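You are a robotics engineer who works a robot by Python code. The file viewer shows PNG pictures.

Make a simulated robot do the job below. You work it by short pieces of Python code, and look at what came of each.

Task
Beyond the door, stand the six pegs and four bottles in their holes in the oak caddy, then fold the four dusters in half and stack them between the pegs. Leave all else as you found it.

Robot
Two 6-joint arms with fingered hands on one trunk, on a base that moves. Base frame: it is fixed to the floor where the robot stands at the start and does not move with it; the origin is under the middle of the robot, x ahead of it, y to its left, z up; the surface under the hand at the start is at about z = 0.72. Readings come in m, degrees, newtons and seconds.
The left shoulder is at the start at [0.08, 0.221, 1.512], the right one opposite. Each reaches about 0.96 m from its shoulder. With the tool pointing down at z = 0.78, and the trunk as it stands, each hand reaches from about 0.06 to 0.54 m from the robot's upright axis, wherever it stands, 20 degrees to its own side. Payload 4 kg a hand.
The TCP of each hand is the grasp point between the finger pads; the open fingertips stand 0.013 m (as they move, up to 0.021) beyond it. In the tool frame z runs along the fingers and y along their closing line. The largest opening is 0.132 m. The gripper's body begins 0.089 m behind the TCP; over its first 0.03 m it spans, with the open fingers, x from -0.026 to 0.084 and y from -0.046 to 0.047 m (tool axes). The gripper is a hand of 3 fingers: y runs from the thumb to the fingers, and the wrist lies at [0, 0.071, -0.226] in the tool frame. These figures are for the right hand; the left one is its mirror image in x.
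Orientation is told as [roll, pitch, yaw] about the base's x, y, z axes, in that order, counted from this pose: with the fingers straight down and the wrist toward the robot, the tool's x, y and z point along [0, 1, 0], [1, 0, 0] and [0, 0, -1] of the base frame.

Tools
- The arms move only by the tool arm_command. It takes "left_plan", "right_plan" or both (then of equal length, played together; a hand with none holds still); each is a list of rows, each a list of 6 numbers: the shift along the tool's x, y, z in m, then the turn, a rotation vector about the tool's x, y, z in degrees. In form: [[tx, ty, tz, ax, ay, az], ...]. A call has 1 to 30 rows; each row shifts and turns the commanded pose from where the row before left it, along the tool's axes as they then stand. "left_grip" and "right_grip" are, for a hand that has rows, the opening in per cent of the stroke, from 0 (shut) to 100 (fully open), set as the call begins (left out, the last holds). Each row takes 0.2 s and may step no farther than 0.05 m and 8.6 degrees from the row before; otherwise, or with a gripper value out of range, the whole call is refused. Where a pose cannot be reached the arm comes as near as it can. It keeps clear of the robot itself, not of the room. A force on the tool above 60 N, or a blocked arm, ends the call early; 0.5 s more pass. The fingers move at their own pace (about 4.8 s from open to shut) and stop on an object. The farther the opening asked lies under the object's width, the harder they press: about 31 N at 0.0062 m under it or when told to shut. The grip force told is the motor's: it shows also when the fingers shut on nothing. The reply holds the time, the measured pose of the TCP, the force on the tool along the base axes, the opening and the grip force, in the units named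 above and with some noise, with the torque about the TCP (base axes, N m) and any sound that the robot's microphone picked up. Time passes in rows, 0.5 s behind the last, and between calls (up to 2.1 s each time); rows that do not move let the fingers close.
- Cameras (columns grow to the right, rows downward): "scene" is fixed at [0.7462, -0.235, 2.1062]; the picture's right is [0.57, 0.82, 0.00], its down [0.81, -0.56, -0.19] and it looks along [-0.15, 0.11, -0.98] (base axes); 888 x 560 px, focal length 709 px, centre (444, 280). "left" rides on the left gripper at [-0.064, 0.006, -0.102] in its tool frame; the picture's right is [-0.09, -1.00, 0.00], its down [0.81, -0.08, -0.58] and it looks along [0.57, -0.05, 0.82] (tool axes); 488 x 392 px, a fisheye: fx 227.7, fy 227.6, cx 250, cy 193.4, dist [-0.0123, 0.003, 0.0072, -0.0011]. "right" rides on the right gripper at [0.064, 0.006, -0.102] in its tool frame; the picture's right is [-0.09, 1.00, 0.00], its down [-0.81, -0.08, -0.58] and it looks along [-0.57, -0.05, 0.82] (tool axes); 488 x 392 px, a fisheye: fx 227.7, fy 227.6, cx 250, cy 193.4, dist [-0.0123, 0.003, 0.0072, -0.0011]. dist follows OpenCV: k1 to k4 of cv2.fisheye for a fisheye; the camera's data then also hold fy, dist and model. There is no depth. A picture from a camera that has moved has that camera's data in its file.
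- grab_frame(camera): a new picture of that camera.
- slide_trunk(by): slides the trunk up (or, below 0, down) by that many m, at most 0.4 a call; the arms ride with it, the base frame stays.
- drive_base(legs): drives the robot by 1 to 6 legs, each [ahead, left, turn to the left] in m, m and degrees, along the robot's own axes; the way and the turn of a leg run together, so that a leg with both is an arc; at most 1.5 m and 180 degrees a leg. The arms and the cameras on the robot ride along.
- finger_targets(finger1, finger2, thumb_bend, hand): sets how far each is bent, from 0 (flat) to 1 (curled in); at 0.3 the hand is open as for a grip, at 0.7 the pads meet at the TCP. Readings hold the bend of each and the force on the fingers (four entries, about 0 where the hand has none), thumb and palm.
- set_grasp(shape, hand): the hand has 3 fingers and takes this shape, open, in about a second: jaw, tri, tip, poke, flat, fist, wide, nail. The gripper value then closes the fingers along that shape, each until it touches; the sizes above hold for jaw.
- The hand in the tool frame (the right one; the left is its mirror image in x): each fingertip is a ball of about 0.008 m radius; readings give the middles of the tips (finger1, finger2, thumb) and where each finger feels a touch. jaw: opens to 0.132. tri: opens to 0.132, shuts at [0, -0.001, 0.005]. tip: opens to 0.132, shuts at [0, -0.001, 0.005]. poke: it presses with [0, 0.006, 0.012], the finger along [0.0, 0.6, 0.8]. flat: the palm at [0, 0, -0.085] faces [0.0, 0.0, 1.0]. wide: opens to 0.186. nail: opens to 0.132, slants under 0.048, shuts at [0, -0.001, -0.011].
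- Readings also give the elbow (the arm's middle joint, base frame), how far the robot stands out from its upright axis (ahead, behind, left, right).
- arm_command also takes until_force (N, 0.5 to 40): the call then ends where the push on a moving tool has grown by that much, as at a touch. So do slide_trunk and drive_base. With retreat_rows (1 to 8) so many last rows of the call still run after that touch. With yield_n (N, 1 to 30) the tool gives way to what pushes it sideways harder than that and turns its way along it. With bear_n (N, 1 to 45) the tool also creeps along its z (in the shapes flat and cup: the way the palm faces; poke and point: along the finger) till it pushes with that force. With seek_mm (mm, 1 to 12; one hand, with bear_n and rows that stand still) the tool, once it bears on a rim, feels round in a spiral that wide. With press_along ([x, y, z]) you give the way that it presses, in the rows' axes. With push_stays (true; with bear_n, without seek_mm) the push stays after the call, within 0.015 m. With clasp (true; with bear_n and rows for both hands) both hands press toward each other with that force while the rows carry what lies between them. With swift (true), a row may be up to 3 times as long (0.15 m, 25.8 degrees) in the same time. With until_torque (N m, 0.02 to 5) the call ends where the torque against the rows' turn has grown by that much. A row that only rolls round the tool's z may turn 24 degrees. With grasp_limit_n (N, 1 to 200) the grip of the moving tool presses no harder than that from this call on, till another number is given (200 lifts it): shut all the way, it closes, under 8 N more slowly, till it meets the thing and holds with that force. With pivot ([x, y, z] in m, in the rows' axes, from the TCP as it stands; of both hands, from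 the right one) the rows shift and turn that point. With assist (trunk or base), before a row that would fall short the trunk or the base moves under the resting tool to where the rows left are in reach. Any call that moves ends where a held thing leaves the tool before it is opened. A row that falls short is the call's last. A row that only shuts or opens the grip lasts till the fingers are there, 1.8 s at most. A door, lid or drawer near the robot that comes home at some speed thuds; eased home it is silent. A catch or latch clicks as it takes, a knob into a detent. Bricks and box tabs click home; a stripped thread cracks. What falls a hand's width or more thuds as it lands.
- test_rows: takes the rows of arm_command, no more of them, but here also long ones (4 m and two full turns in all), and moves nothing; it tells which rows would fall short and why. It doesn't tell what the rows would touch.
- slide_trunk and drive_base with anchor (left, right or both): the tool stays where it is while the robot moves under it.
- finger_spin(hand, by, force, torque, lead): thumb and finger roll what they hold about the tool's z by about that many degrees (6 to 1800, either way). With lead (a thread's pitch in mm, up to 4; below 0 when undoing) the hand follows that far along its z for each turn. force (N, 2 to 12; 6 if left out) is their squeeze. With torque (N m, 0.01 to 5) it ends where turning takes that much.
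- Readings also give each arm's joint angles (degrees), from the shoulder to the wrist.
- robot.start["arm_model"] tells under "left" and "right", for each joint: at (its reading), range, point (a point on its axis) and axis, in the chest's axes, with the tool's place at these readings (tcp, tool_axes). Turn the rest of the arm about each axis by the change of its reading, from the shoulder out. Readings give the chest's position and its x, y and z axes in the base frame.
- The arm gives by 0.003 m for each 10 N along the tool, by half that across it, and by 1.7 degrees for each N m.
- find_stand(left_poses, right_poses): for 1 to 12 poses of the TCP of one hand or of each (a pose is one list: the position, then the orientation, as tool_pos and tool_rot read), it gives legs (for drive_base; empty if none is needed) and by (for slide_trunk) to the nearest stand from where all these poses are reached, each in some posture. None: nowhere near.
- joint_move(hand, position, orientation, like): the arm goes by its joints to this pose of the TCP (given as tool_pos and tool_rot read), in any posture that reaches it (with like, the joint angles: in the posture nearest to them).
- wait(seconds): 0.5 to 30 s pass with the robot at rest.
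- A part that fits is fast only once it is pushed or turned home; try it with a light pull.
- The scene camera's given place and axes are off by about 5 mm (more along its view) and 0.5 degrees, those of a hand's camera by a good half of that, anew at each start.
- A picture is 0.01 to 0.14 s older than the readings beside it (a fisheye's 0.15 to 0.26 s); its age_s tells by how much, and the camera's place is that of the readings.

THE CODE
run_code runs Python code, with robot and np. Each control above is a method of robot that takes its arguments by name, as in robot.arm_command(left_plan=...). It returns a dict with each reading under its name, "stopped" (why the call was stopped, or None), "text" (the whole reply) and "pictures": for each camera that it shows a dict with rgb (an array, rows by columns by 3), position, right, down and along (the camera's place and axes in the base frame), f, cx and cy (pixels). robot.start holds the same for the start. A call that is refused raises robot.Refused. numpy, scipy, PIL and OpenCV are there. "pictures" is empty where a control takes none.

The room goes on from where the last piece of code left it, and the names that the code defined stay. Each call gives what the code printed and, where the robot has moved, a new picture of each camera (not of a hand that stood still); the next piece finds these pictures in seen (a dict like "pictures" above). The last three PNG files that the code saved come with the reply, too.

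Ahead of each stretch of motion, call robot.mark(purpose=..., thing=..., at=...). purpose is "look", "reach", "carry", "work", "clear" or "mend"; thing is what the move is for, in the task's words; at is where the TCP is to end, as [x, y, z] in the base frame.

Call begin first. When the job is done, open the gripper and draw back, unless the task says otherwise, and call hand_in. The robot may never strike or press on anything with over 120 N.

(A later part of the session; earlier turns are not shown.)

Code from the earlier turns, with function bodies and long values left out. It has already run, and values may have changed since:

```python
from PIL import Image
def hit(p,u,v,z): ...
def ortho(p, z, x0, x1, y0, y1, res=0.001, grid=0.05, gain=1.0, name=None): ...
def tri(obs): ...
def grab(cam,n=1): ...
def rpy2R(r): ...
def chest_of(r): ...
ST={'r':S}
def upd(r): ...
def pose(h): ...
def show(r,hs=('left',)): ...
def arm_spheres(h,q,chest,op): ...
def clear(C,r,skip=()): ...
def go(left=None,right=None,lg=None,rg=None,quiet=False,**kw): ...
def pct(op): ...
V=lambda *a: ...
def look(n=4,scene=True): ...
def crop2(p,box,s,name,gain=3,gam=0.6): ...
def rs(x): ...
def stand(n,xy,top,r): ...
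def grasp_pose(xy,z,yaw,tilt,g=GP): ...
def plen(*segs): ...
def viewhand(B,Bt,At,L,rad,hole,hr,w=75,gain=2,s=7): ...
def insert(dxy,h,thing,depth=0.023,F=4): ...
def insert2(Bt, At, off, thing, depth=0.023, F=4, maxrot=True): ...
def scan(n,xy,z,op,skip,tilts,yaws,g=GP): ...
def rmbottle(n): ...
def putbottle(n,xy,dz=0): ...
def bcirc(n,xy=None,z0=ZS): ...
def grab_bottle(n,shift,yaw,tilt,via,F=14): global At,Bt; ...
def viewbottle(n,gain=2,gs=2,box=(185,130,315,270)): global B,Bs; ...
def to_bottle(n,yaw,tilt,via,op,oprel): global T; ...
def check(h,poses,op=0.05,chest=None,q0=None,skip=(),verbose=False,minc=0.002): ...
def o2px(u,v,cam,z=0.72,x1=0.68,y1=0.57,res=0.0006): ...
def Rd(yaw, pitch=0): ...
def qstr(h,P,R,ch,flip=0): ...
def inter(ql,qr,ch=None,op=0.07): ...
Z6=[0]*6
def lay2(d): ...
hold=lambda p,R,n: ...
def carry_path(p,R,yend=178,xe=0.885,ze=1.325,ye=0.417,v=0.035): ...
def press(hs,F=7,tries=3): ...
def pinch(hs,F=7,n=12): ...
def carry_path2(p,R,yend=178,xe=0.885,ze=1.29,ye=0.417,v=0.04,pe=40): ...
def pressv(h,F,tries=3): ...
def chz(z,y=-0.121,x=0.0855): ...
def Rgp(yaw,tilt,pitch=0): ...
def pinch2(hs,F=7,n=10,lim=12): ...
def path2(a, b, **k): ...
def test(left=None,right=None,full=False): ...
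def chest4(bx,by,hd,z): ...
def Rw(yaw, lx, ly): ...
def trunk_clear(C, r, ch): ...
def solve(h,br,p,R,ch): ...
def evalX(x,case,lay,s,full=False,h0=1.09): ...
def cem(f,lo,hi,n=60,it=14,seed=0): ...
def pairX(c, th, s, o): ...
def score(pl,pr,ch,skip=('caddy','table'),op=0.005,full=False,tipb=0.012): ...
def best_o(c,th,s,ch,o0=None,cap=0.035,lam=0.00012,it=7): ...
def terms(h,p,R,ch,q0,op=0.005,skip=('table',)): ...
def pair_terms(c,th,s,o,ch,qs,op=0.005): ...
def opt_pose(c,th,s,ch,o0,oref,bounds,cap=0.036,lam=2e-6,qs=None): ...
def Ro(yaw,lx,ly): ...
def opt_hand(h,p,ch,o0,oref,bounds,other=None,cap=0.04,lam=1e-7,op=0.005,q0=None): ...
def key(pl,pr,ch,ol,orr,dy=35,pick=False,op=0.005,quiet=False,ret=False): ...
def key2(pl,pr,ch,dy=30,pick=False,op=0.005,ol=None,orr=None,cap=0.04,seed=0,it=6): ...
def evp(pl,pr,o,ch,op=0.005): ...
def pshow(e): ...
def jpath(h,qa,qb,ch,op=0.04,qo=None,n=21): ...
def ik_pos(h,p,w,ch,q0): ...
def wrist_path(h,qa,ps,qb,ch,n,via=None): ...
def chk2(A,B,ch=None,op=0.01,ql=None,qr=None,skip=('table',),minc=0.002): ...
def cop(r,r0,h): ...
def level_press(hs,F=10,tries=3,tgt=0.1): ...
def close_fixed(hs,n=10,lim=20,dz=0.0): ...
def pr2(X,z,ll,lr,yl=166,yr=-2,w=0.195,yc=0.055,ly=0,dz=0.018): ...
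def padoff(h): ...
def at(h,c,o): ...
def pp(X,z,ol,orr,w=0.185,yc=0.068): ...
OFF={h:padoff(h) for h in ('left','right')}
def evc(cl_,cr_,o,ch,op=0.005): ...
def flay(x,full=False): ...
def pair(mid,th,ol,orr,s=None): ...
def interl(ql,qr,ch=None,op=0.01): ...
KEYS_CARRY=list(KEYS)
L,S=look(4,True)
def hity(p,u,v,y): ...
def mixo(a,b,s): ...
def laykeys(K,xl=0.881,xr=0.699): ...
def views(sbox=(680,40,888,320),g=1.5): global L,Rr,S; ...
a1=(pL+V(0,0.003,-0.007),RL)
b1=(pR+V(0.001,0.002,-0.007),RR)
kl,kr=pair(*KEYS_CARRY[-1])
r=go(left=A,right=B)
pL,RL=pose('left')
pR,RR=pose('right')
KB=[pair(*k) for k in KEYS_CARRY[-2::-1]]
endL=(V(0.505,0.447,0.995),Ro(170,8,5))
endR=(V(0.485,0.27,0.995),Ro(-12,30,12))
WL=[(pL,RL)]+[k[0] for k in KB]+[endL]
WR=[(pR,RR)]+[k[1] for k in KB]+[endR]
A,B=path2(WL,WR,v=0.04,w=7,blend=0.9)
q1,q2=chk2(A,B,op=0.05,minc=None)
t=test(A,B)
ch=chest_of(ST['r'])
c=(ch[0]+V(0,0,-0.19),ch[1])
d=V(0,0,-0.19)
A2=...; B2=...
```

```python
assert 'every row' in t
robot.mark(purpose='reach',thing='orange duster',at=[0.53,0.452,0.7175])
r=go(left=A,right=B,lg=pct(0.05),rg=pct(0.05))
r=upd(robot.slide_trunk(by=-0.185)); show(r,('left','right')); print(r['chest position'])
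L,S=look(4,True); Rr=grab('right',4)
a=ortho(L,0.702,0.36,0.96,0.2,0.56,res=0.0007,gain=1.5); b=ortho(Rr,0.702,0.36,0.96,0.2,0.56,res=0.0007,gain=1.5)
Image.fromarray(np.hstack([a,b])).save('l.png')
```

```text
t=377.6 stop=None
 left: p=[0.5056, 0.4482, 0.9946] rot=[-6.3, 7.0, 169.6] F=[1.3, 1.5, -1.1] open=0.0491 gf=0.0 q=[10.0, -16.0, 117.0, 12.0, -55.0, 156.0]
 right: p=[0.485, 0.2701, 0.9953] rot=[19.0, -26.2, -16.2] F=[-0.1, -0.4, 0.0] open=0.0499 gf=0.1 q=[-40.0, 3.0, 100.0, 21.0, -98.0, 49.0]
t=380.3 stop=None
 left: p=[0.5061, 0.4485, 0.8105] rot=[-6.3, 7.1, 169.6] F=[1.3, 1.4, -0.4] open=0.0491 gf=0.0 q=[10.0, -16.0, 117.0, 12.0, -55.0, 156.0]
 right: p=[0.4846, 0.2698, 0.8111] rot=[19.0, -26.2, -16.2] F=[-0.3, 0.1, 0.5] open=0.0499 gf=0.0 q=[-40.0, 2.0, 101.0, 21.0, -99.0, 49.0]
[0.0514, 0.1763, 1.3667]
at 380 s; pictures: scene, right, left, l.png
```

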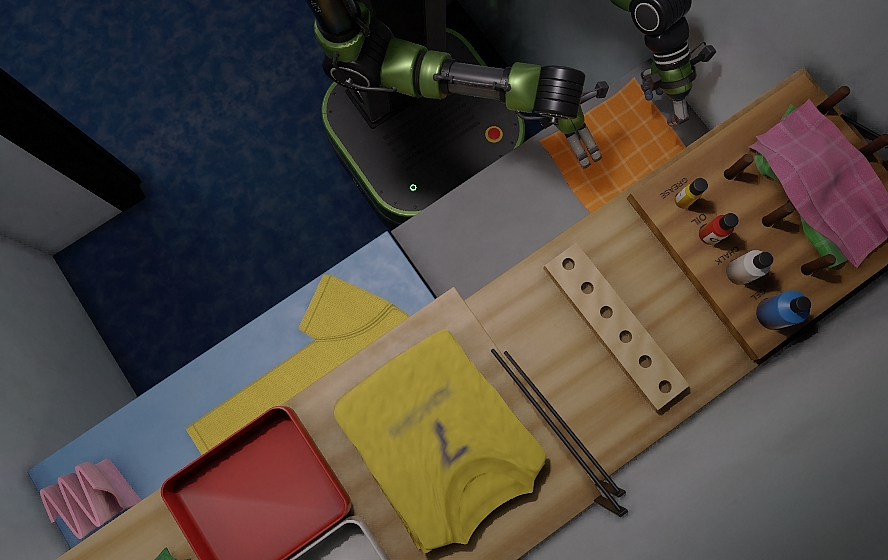

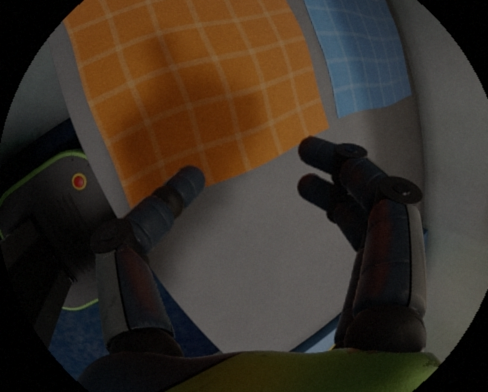

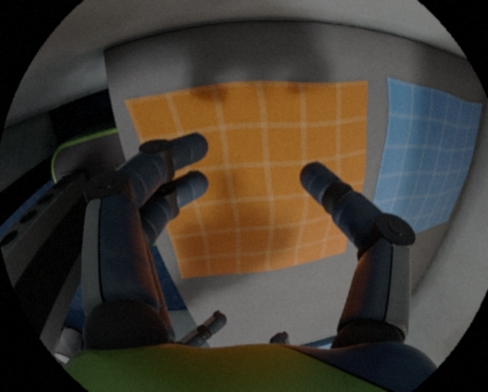

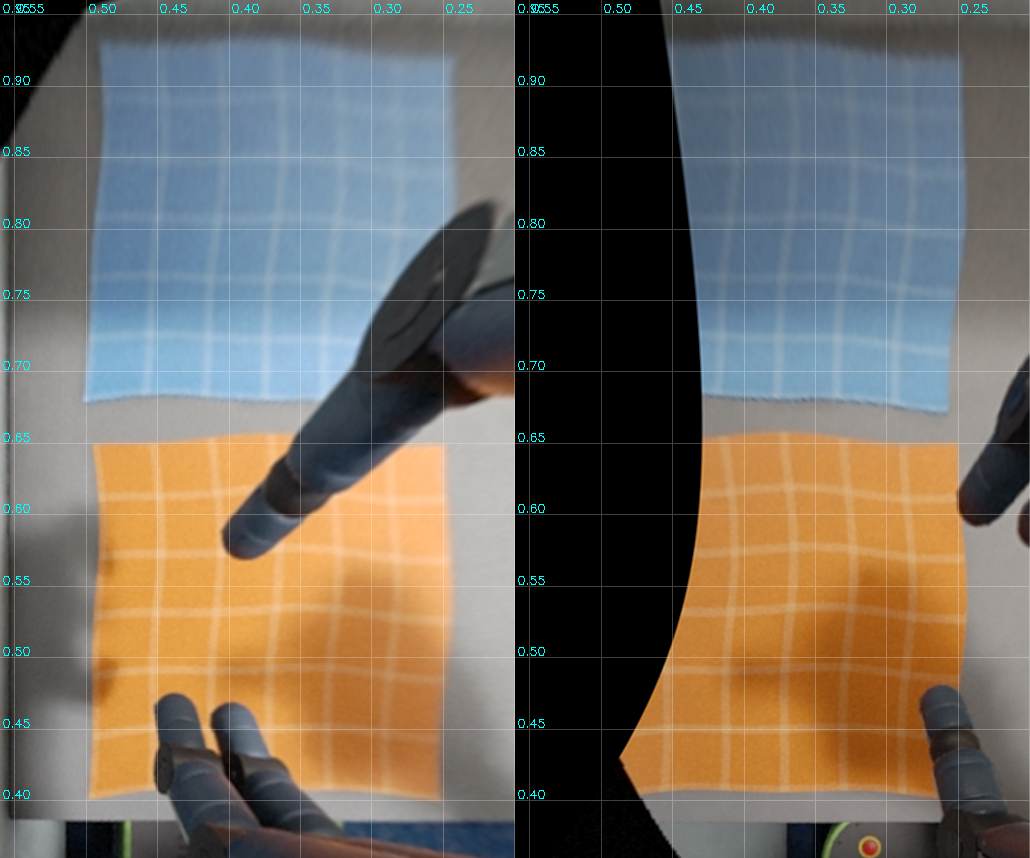

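```python
pL,RL=pose('left'); pR,RR=pose('right')
tL=V(0.532,0.454,0.7175); tR=V(0.528,0.277,0.7175)
A,B=path2([(pL,RL),(tL+V(-0.003,0,0.02),Ro(171,1,1)),(tL,Ro(171,0,0))],[(pR,RR),(tR+V(-0.006,0,0.018),Ro(-8,9,3)),(tR,Ro(-8,0,0))],v=0.02,w=5,blend=0.5)
q1,q2=chk2(A,B,op=0.05,minc=0.008); t=test(A,B); assert 'every row' in t
r=go(left=A,right=B)
r=level_press(('left','right'),10,tries=2); show(r,('left','right'))
```

```text
left: n=8 ik_err=0.0000 jmargin=16 maxjstep=4 clear=(0.015, 'wallL', 30, 7) qend=[ 12.  -6.  94.  17. -52. 154.]
right: n=8 ik_err=0.0001 jmargin=10 maxjstep=12 clear=(0.018, 'shelf', 34, 6) qend=[ -34.   36.   36.   26. -103.   40.]
between arms 0.061
  trunk [np.float64(0.03), np.float64(0.08)] j6 -55.0 -105.0 j7 156.0 49.0 j4 94.0 36.0
every row is in reach
left fingertips at the last pose, as now bent (base frame): [[0.501, 0.471, 0.712], [0.497, 0.448, 0.712], [0.565, 0.449, 0.713]]
right fingertips at the last pose, as now bent (base frame): [[0.563, 0.285, 0.712], [0.56, 0.261, 0.711], [0.495, 0.282, 0.713]]
t=382.4 stop=None
 left: p=[0.5317, 0.4546, 0.7169] rot=[-0.2, 0.1, 170.8] F=[1.7, 1.4, -0.8] open=0.0491 gf=0.1 q=[12.0, -7.0, 95.0, 17.0, -51.0, 153.0]
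 right: p=[0.5288, 0.2778, 0.7163] rot=[0.2, -0.1, -8.1] F=[-0.2, -0.1, -0.8] open=0.0499 gf=0.0 q=[-34.0, 35.0, 38.0, 26.0, -103.0, 41.0]
0 left F 11.3 share 0.17 x 0.0059 z 0.7148 pitch 0.0
0 right F 11.9 share 0.51 x -0.0011 z 0.7145 pitch -0.6
1 left F 11.2 share 0.58 x 0.0124 z 0.715 pitch -0.3
1 right F 10.3 share 0.97 x -0.0124 z 0.7147 pitch -0.5
t=385.0 stop=None
 left: p=[0.5316, 0.4545, 0.715] rot=[-0.3, -0.3, 170.9] F=[-0.3, 1.6, 10.4] open=0.0499 gf=0.1 q=[12.0, -6.0, 94.0, 16.0, -51.0, 153.0]
 right: p=[0.5296, 0.2775, 0.7147] rot=[0.2, -0.5, -8.3] F=[-1.7, -1.4, 9.5] open=0.0499 gf=0.1 q=[-34.0, 36.0, 35.0, 26.0, -102.0, 40.0]
at 385 s; pictures: scene, right, left
```

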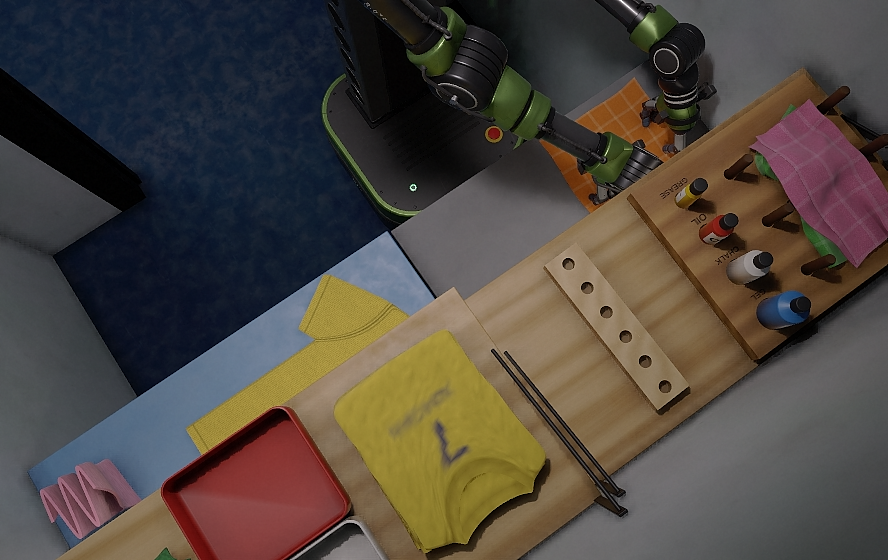

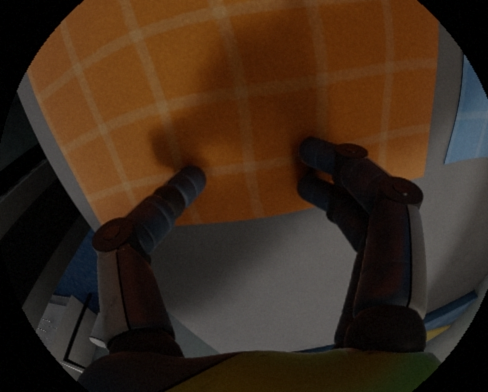

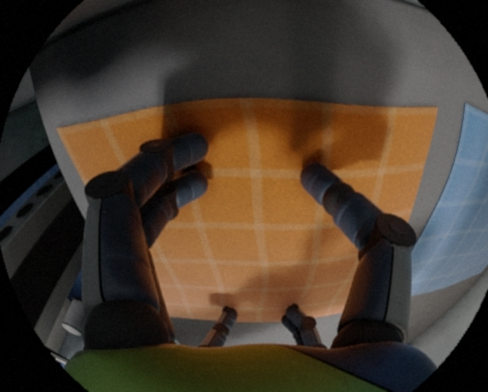

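```python
r=ST['r']
for h in ('left','right'): print(h,r[h+'_finger forces'],r[h+'_moment'],r[h+'_fingertips'],[k for k in r if k.startswith(h) and 'touch' in k and print(r[k])])
for h in ('left','right'):
    p,R=pose(h); print(h,[(p+R@np.array(t)).round(4) for t in r[h+'_fingertips']])
```

```text
left [0.1, 0.1, 0.0, 0.1, 0.1, 0.0] [-0.32, 0.44, -0.03] [[-0.0122, 0.0333, 0.0047], [0.0116, 0.0337, 0.0053], [-0.0001, -0.0337, 0.0033]] []
right [0.0, 0.1, 0.0, 0.0, 0.0, 0.0] [-0.18, -0.28, -0.04] [[0.0121, 0.033, 0.0051], [-0.0122, 0.033, 0.0053], [0.0001, -0.0341, 0.0042]] []
left [array([0.5006, 0.4718, 0.7105]), array([0.4965, 0.4484, 0.7098]), array([0.5649, 0.4493, 0.7115])]
right [array([0.564 , 0.2847, 0.7099]), array([0.5605, 0.2607, 0.7096]), array([0.4959, 0.2825, 0.7102])]
at 385 s; pictures: none, as the robot has not moved
```

```python
r1=ST['r']
r=upd(robot.arm_command(bear_n=10,left_plan=[[0,0,0,-0.7,0,0],Z6],right_plan=[[0,0,0,-0.8,0,0],Z6]))
for h,s in (('left',0.58),('right',0.97)):
    R=rpy2R(r[h+'_tool_rot']); dF=R.T@(np.array(r[h+'_force'])-np.array(r1[h+'_force'])); dM=R.T@(np.array(r[h+'_moment'])-np.array(r1[h+'_moment']))
    F0=11.0; F=F0-dF[2]; y=(s*0.033*F0-(dM[0]+0.013*dF[1]))/F
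    p,R=pose(h); print(h,'F',F,'share',y/0.033,[(p+R@np.array(t)).round(4)[2] for t in r[h+'_fingertips']])
r=close_fixed(('left','right'),n=10,lim=20,dz=0.001)
L,S=look(4,True); Rr=grab('right',4)
crop2(L,(100,40,400,340),3,'l.png',gain=1.6,gam=0.7)
crop2(Rr,(100,0,400,300),3,'r.png',gain=1.6,gam=0.7)
```

```text
left F 9.790561029339994 share -0.4096307001780331 [np.float64(0.7107), np.float64(0.7099), np.float64(0.7112)]
right F 13.00971186380541 share -0.37500781037553477 [np.float64(0.7099), np.float64(0.7102), np.float64(0.7095)]
t=389.8 stop=None
 left: p=[0.5315, 0.4542, 0.7126] rot=[-0.1, -0.6, 170.9] F=[1.6, 0.9, 5.0] open=0.0101 gf=20.2 q=[12.0, -6.0, 94.0, 17.0, -51.0, 153.0]
 right: p=[0.5298, 0.2779, 0.7127] rot=[0.4, -1.3, -8.3] F=[1.6, -1.4, 8.9] open=0.0082 gf=20.3 q=[-34.0, 35.0, 37.0, 26.0, -101.0, 40.0]
[[-0.0117, 0.0045, 0.0033], [0.0118, 0.0051, 0.0031], [0.0003, -0.007, -0.0003]]
[[0.0121, -0.001, 0.0033], [-0.012, 0.0028, 0.0023], [0.0001, -0.0117, 0.0012]]
at 390 s; pictures: scene, right, left, l.png, r.png
```

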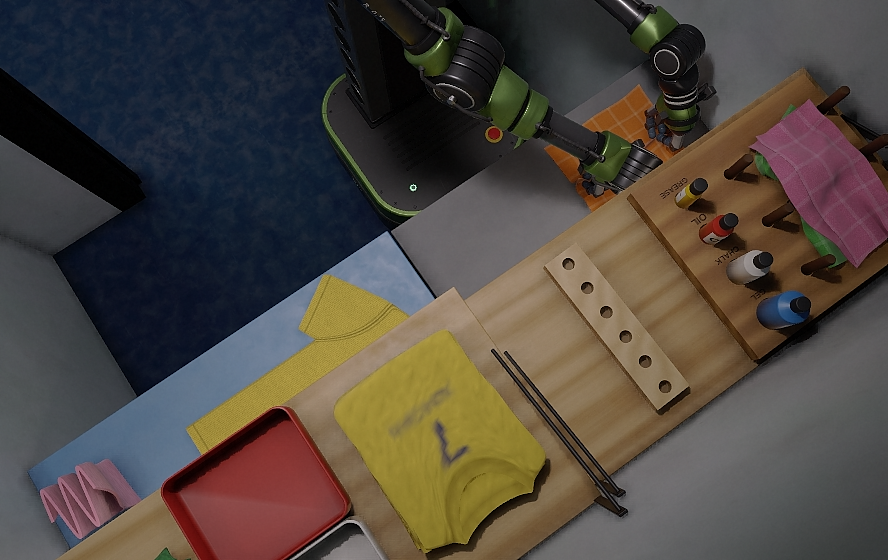

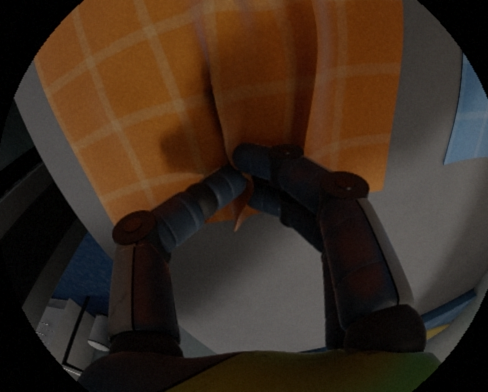

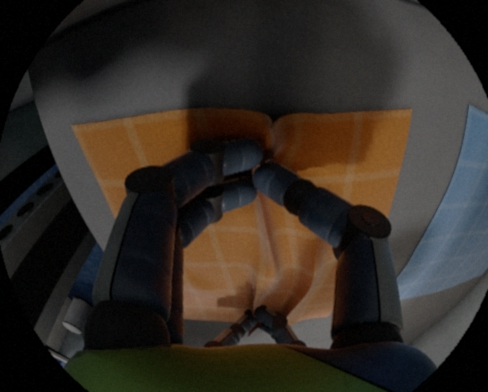

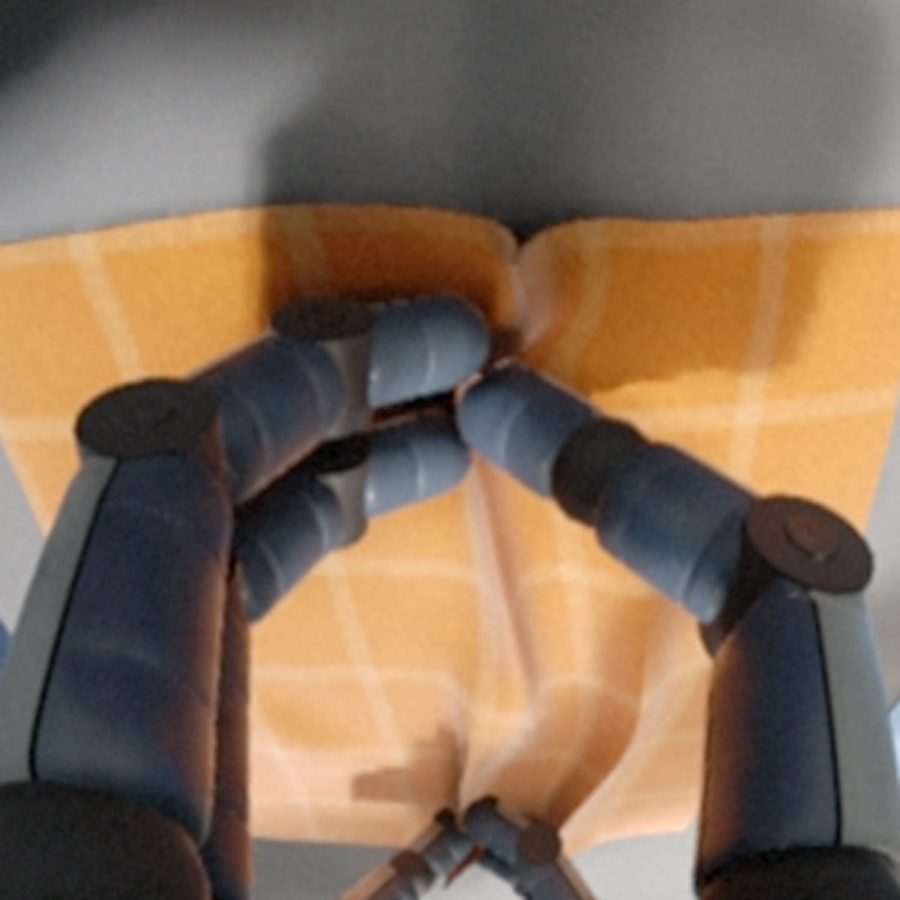

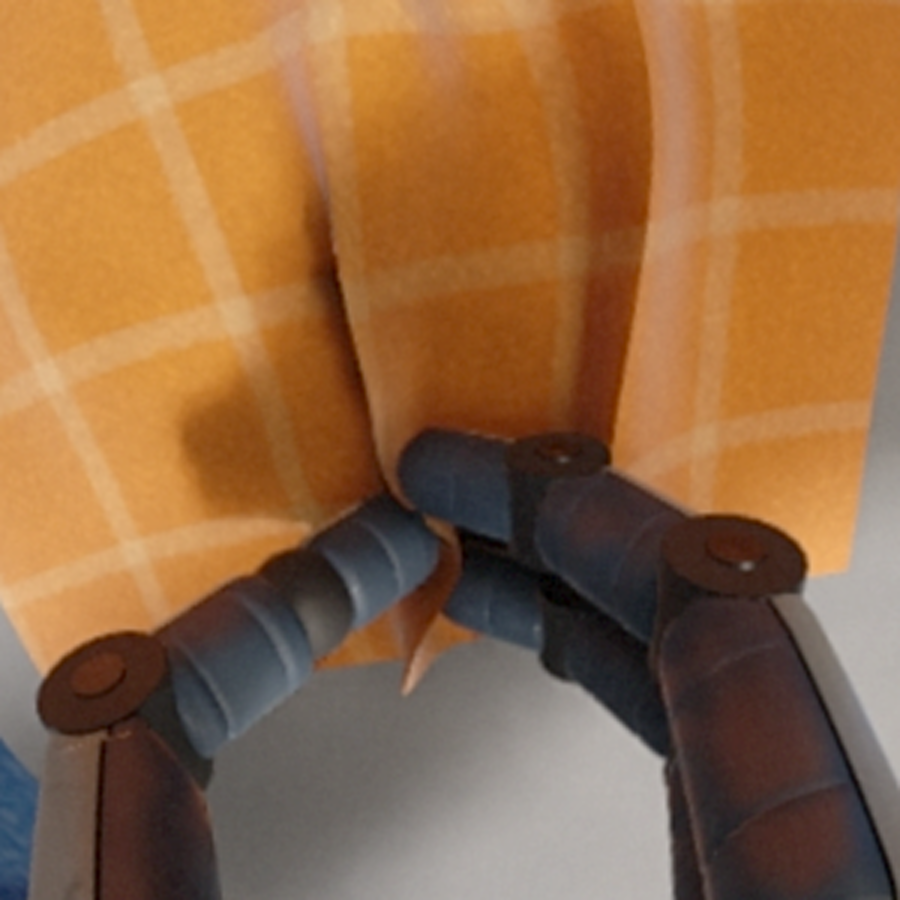

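```python
a=ortho(L,0.702,0.38,0.70,0.2,0.54,res=0.0006,gain=1.5); b=ortho(Rr,0.702,0.38,0.70,0.2,0.54,res=0.0006,gain=1.5)
Image.fromarray(np.hstack([a,b])).save('l.png')
for h in ('left','right'):
    OFF[h]=padoff(h); p,R=pose(h); print(h,OFF[h],p+R@OFF[h])
```

```text
left [ 0.      -0.0011   0.00145] [0.5325715  0.45403094 0.71113856]
right [ 0.     -0.0054  0.002 ] [0.52450485 0.27868659 0.71057805]
at 390 s; pictures: l.png
```

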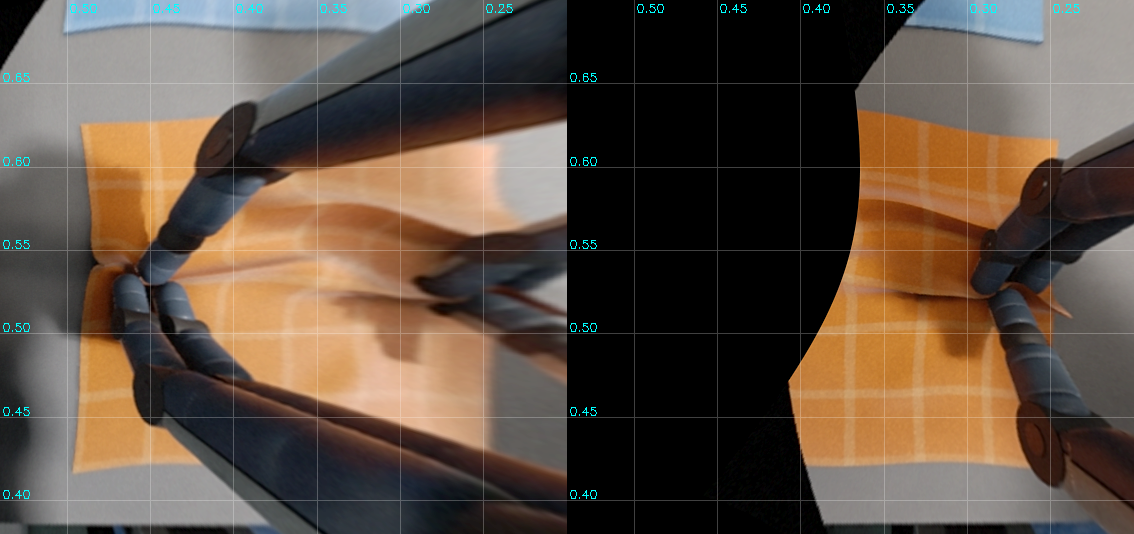

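```python
pL,RL=pose('left'); pR,RR=pose('right')
S_=0.176
def pairz(x,y,z,th,ol,orr): return pair(V(x,y,z),th,ol,orr)
k1=pairz(0.527,0.366,0.728,-2.6,(171,1,1),(-8,10,3))
k2=pairz(0.52,0.364,0.78,-2.6,(170,6,4),(-11,25,10))
k3=pairz(0.505,0.36,0.865,-2.6,(169,14,7),(-15,38,15))
A,B=path2([(pL,RL),k1[0],k2[0],k3[0]],[(pR,RR),k1[1],k2[1],k3[1]],v=0.014,w=4,blend=0.6)
q1,q2=chk2(A,B,op=0.01,minc=0.008); t=test(A,B); assert 'every row' in t
robot.mark(purpose='work',thing='orange duster',at=[0.51,0.448,0.865])
r=go(left=A,right=B)
views((500,0,780,260))
```

```text
left: n=14 ik_err=0.0001 jmargin=17 maxjstep=3 clear=(0.015, 'wallL', 30, 0) qend=[  9. -18. 126.  11. -56. 155.]
right: n=14 ik_err=0.0001 jmargin=12 maxjstep=10 clear=(0.023, 'shelf', 34, 0) qend=[-39.   1. 109.  20. -97.  50.]
between arms 0.061
  trunk [np.float64(0.025), np.float64(0.07)] j6 -56.0 -103.0 j7 155.0 50.0 j4 94.0 42.0
every row is in reach
left fingertips at the last pose, as now bent (base frame): [[0.506, 0.461, 0.86], [0.502, 0.437, 0.856], [0.515, 0.446, 0.864]]
right fingertips at the last pose, as now bent (base frame): [[0.505, 0.281, 0.868], [0.505, 0.258, 0.861], [0.494, 0.274, 0.859]]
t=393.0 stop=None
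 left: p=[0.5078, 0.4474, 0.8622] rot=[-9.7, 12.1, 168.1] F=[1.9, 1.4, -1.6] open=0.0074 gf=20.2 q=[9.0, -18.0, 126.0, 11.0, -56.0, 155.0]
 right: p=[0.5031, 0.2697, 0.8655] rot=[26.8, -31.6, -22.2] F=[-0.8, -0.1, -0.1] open=0.0055 gf=20.2 q=[-39.0, 1.0, 109.0, 20.0, -97.0, 50.0]
at 393 s; pictures: scene, right, left, s.png, l.png, r.png
```

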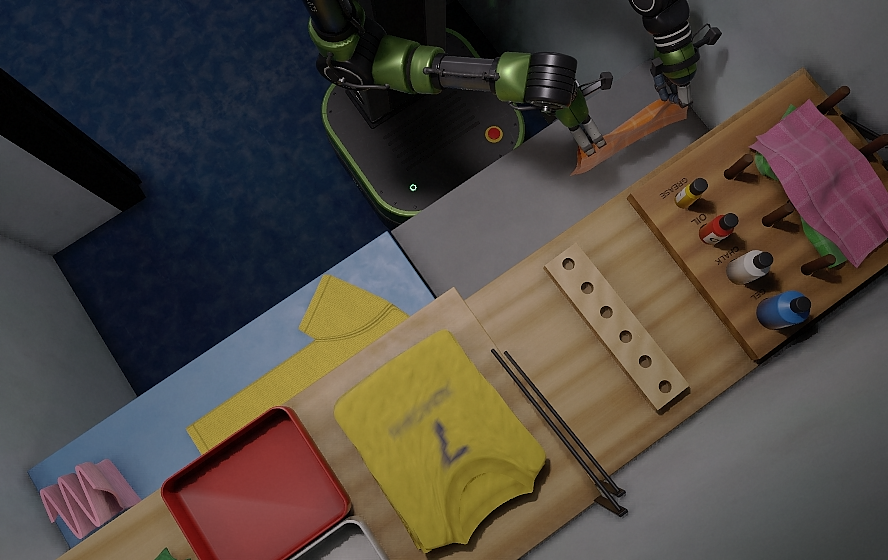

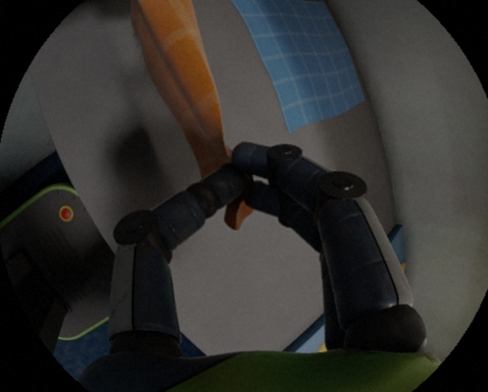

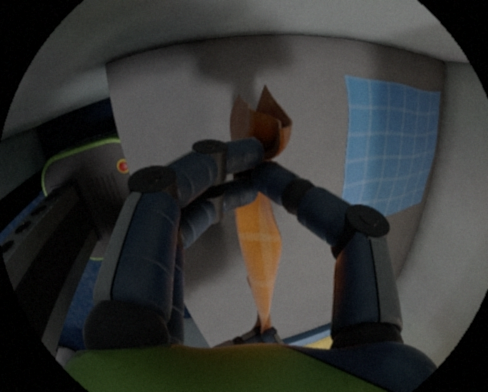

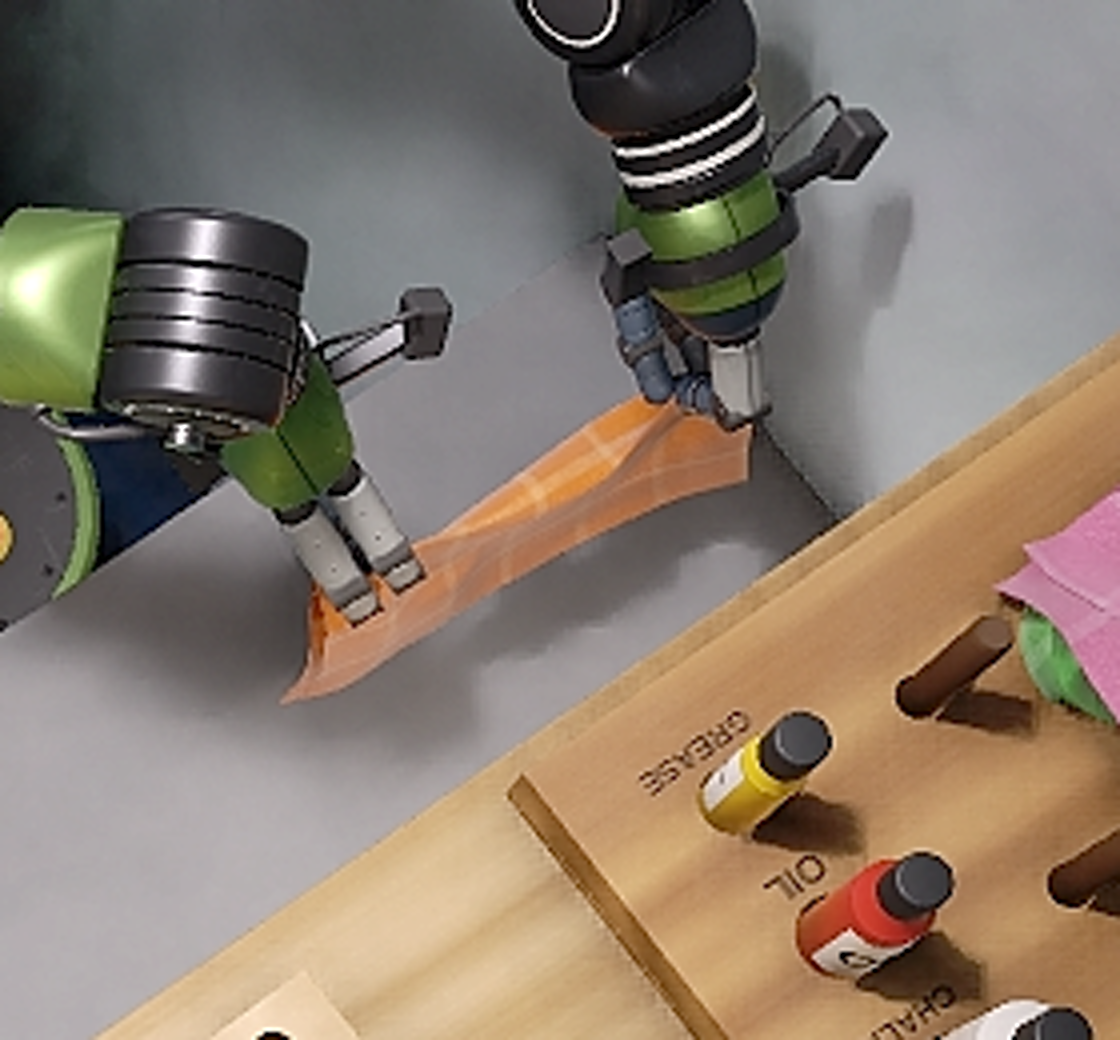

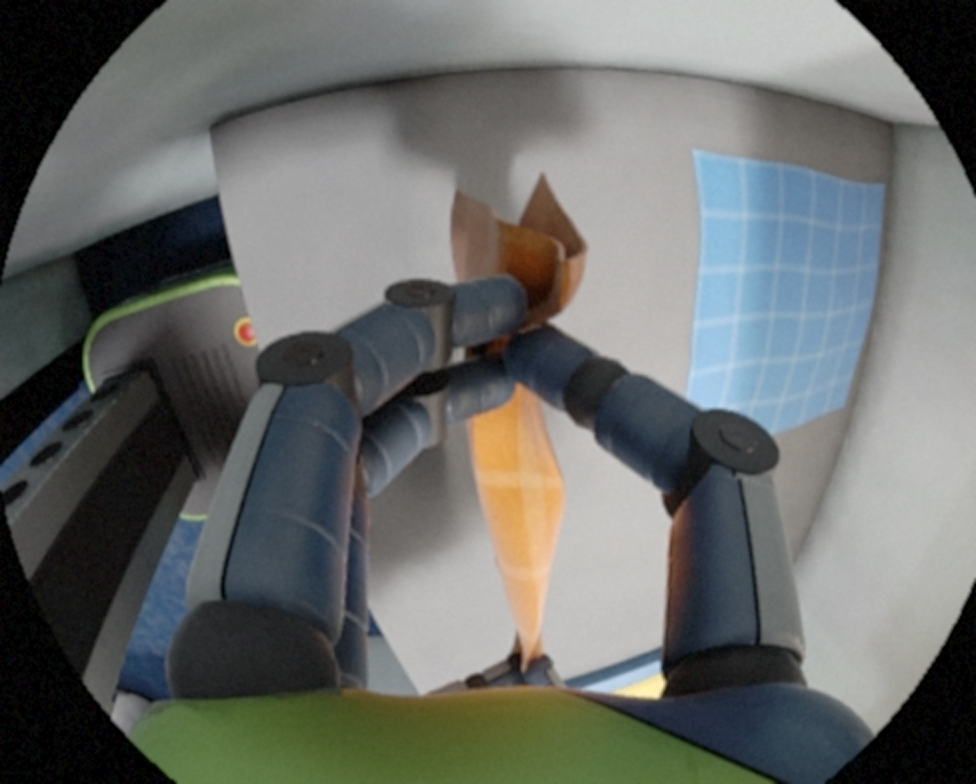

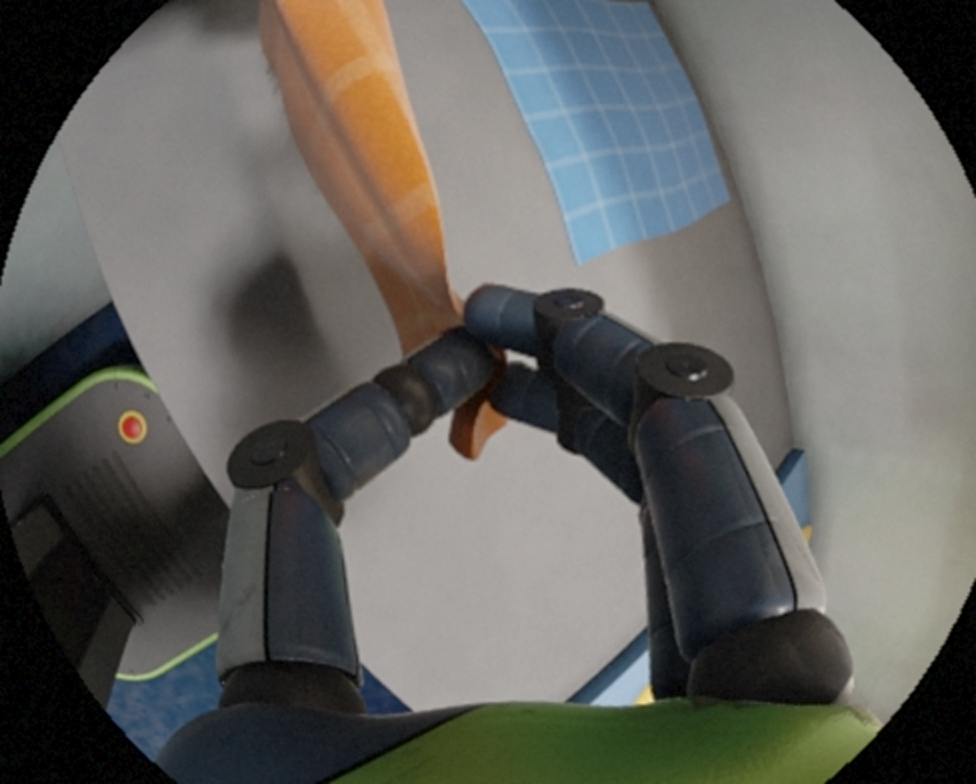

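```python
robot.mark(purpose='carry',thing='orange duster',at=[0.88,0.45,1.115])
for h in ('left','right'): OFF[h]=padoff(h)
r=upd(robot.slide_trunk(by=0.19)); show(r,('left','right')); print(r['chest position'],r['trunk travel left (down, up)'])
pL,RL=pose('left'); pR,RR=pose('right')
S_=0.175
KEYS=[(V(0.53,0.357,1.14),-4,(168,24,10),(-19,45,19)),
      (V(0.595,0.365,1.24),-17,(163,17,13),(-41,48,16)),
      (V(0.683,0.39,1.255),-51,(135,20,6),(-69,19,28)),
      (V(0.755,0.40,1.252),-78,(100,26,3),(-88,19,33)),
      (V(0.79,0.385,1.247),-90,(86,28,1),(-94,20,34))]
WL=[(pL,RL)]+[pair(*k)[0] for k in KEYS]; WR=[(pR,RR)]+[pair(*k)[1] for k in KEYS]
A,B=path2(WL,WR,v=0.03,w=6,blend=0.8)
q1,q2=chk2(A,B,minc=0.01); il=interl(q1,q2); print(il); t=test(A,B)
if 'every row' in t and min(i[0] for i in il)>0.018:
    r=go(left=A,right=B); views()
```

```text
t=395.9 stop=None
 left: p=[0.5079, 0.4472, 1.0517] rot=[-9.7, 12.1, 168.1] F=[1.5, 1.5, -1.3] open=0.0074 gf=19.7 q=[9.0, -18.0, 125.0, 11.0, -55.0, 155.0]
 right: p=[0.5027, 0.2696, 1.0554] rot=[26.8, -31.7, -22.2] F=[-0.9, -0.1, -0.2] open=0.0055 gf=19.7 q=[-39.0, 1.0, 109.0, 20.0, -97.0, 50.0]
[0.0509, 0.1762, 1.557] [-0.809, 0.031]
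left: n=25 ik_err=0.0000 jmargin=12 maxjstep=7 clear=(0.024, 'wallL', 34, 19) qend=[  5.  52.  61.  41. -91.  80.]
right: n=25 ik_err=0.0000 jmargin=16 maxjstep=5 clear=(0.092, 'hR0', 13, 24) qend=[-26.  33.  83.  58. -63. 112.]
between arms 0.049
  trunk [np.float64(0.027), np.float64(0.07)] j6 -91.0 -99.0 j7 156.0 112.0 j4 61.0 83.0
[(0.081, 32, 30), (0.081, 32, 30), (0.082, 32, 30), (0.081, 32, 30), (0.08, 32, 30), (0.079, 32, 30), (0.079, 32, 30), (0.08, 32, 30), (0.081, 32, 30), (0.083, 32, 30), (0.085, 32, 30), (0.088, 32, 30), (0.088, 51, 19), (0.084, 51, 19), (0.081, 51, 19), (0.078, 51, 19), (0.073, 51, 19), (0.068, 51, 19), (0.063, 51, 19), (0.058, 51, 19), (0.053, 51, 19), (0.05, 51, 19), (0.049, 51, 19), (0.049, 51, 19), (0.049, 51, 24)]
every row is in reach
left fingertips at the last pose, as now bent (base frame): [[0.888, 0.389, 1.253], [0.867, 0.391, 1.242], [0.875, 0.379, 1.25]]
right fingertips at the last pose, as now bent (base frame): [[0.715, 0.379, 1.248], [0.691, 0.38, 1.241], [0.702, 0.388, 1.253]]
t=402.2 stop=None
 left: p=[0.8763, 0.3859, 1.2494] rot=[-28.2, -2.9, 86.6] F=[0.1, 1.0, 2.0] open=0.0066 gf=20.2 q=[5.0, 50.0, 64.0, 41.0, -93.0, 81.0]
 right: p=[0.7019, 0.3784, 1.2477] rot=[20.1, 35.0, -87.6] F=[0.3, 1.5, 0.3] open=0.0051 gf=20.0 q=[-26.0, 32.0, 85.0, 58.0, -64.0, 113.0]
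at 402 s; pictures: scene, right, left, s.png, l.png, r.png
```

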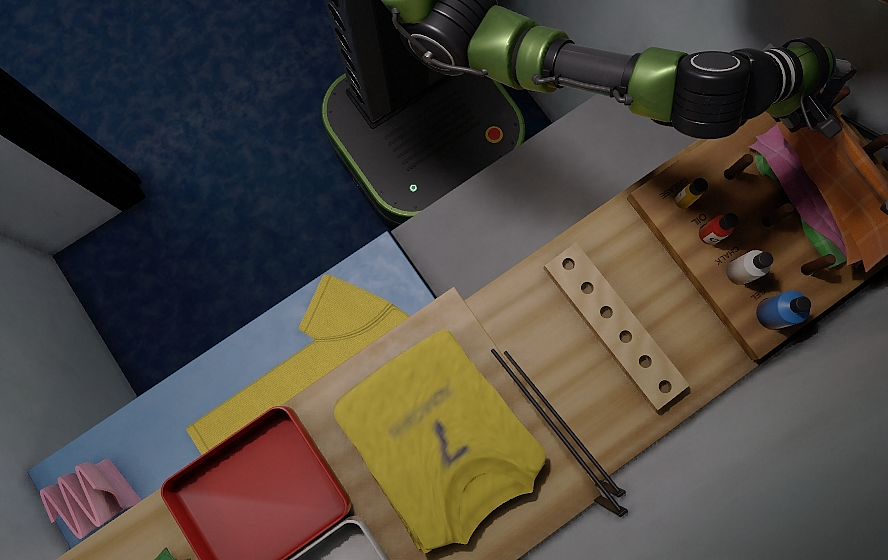

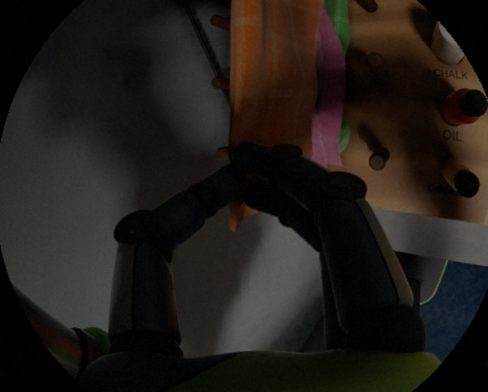

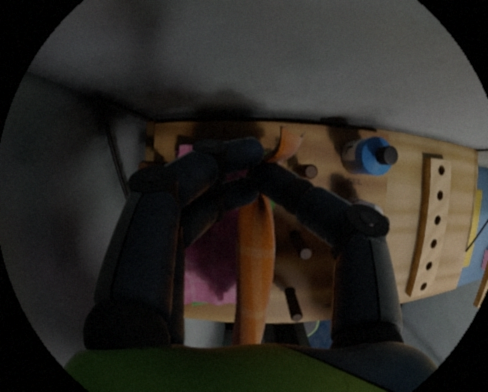

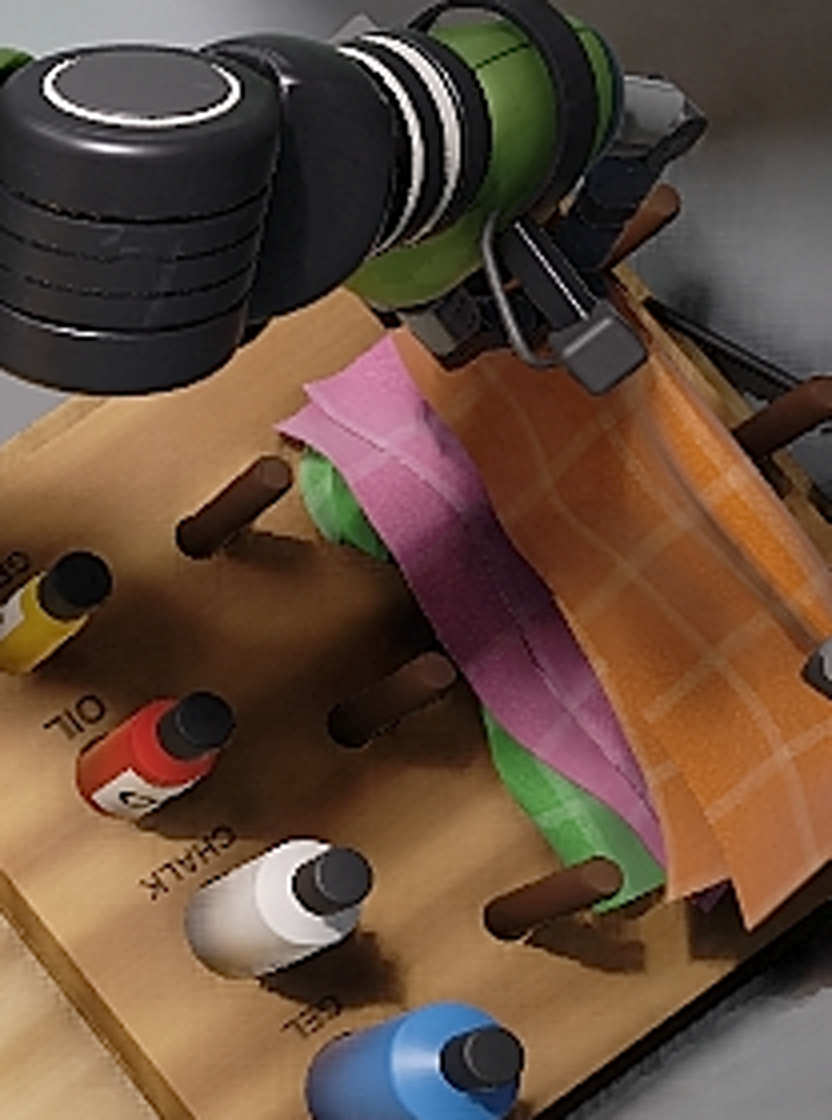

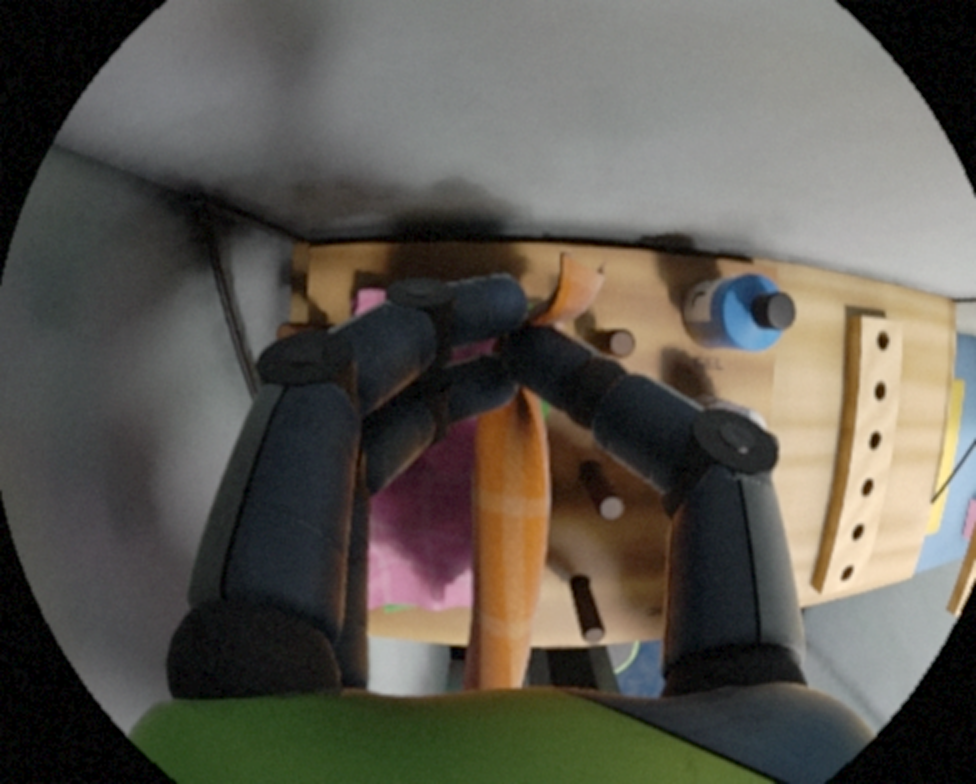

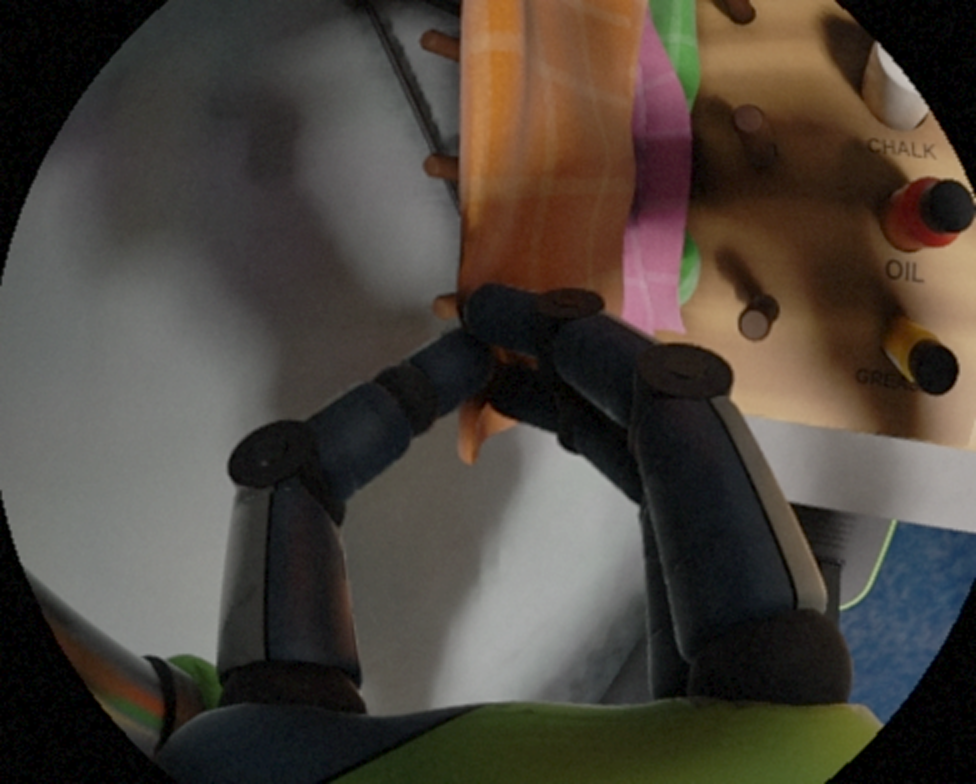

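```python
sc=lambda u,v:(S,u/4+680,v/4+40)
for a_ in [(670,900),(748,930)]:
    for b_ in [(563,255),(603,265)]:
        X,e=tri([sc(*a_),(L,b_[0]/2,b_[1]/2)]); print(a_,b_,X.round(3),e)
for (u,v) in [(640,760),(555,590),(490,500),(400,345)]:
    print((u,v),[hit(*sc(u,v),z).round(3) for z in (1.11,1.13,1.15)])
for (u,v) in [(648,20),(635,100),(633,200),(622,245),(622,310)]:
    print('R',(u,v),[hit(Rr,u/2,v/2,z).round(3) for z in (1.11,1.13,1.15)])
# height of pink's surface: its corners seen by scene and right camera
X,e=tri([sc(276,428),(Rr,686/2,332/2)]); print('pink near corner',X.round(3),e)
```

```text
(670, 900) (563, 255) [0.915 0.355 1.116] [array([6.3, 6.1]), array([-0.1, 10.4])]
(670, 900) (603, 265) [0.908 0.338 1.143] [array([5.1, 5.2]), array([-0.4,  9.3])]
(748, 930) (563, 255) [0.923 0.357 1.135] [array([-0.1, -0.1]), array([ 0. , -0.1])]
(748, 930) (603, 265) [0.917 0.341 1.161] [array([-1. , -1.1]), array([ 0.1, -2. ])]
(640, 760) [array([0.858, 0.382, 1.11 ]), array([0.856, 0.37 , 1.13 ]), array([0.854, 0.357, 1.15 ])]
(555, 590) [array([0.792, 0.399, 1.11 ]), array([0.791, 0.386, 1.13 ]), array([0.79 , 0.373, 1.15 ])]
(490, 500) [array([0.752, 0.402, 1.11 ]), array([0.752, 0.389, 1.13 ]), array([0.752, 0.376, 1.15 ])]
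(400, 345) [array([0.687, 0.413, 1.11 ]), array([0.688, 0.4  , 1.13 ]), array([0.689, 0.387, 1.15 ])]
R (648, 20) [array([0.864, 0.374, 1.11 ]), array([0.852, 0.369, 1.13 ]), array([0.841, 0.363, 1.15 ])]
R (635, 100) [array([0.815, 0.387, 1.11 ]), array([0.808, 0.38 , 1.13 ]), array([0.801, 0.374, 1.15 ])]
R (633, 200) [array([0.759, 0.393, 1.11 ]), array([0.757, 0.385, 1.13 ]), array([0.754, 0.378, 1.15 ])]
R (622, 245) [array([0.735, 0.4  , 1.11 ]), array([0.735, 0.392, 1.13 ]), array([0.735, 0.384, 1.15 ])]
R (622, 310) [array([0.7  , 0.401, 1.11 ]), array([0.703, 0.393, 1.13 ]), array([0.705, 0.385, 1.15 ])]
pink near corner [0.685 0.372 1.081] [array([0.2, 0.7]), array([-0.4,  0.9])]
at 402 s; pictures: none, as the robot has not moved
```

```python
oL0,oL1,oR0,oR1=(86,28,1),(84,26,12),(-94,20,34),(-96,19,33)
K=[(0.362,1.232,0.342,1.238,0),(0.364,1.204,0.346,1.214,0),(0.39,1.178,0.378,1.187,0.3),(0.425,1.147,0.42,1.155,0.7),(0.455,1.116,0.456,1.12,1)]
a,b=laykeys(K,0.8765,0.7025)
A,B=path2([pose('left')]+a,[pose('right')]+b,v=0.011,w=3,blend=0.6)
q1,q2=chk2(A,B,minc=0.01); t=test(A,B); assert 'every row' in t
r=go(left=A,right=B)
views()
```

```text
left: n=21 ik_err=0.0001 jmargin=23 maxjstep=1 clear=(0.015, 'hL2', 13, 20) qend=[  7.  50.  46.  31. -80.  67.]
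right: n=21 ik_err=0.0001 jmargin=49 maxjstep=3 clear=(0.025, 'hR0', 3, 16) qend=[-32.  36.  58.  67. -47.  94.]
between arms 0.04
  trunk [np.float64(0.34), np.float64(0.214)] j6 -92.0 -66.0 j7 81.0 112.0 j4 46.0 58.0
every row is in reach
left fingertips at the last pose, as now bent (base frame): [[0.887, 0.459, 1.121], [0.865, 0.462, 1.112], [0.874, 0.449, 1.117]]
right fingertips at the last pose, as now bent (base frame): [[0.715, 0.451, 1.119], [0.692, 0.452, 1.113], [0.703, 0.46, 1.124]]
t=408.3 stop=None
 left: p=[0.8743, 0.456, 1.1174] rot=[-25.0, -14.1, 87.0] F=[1.3, 0.1, 1.9] open=0.0062 gf=20.3 q=[8.0, 48.0, 48.0, 31.0, -81.0, 67.0]
 right: p=[0.7025, 0.4504, 1.1181] rot=[17.5, 34.1, -90.8] F=[-0.4, 0.9, 1.2] open=0.0051 gf=20.3 q=[-33.0, 35.0, 59.0, 66.0, -46.0, 95.0]
at 408 s; pictures: scene, right, left, s.png, l.png, r.png
```

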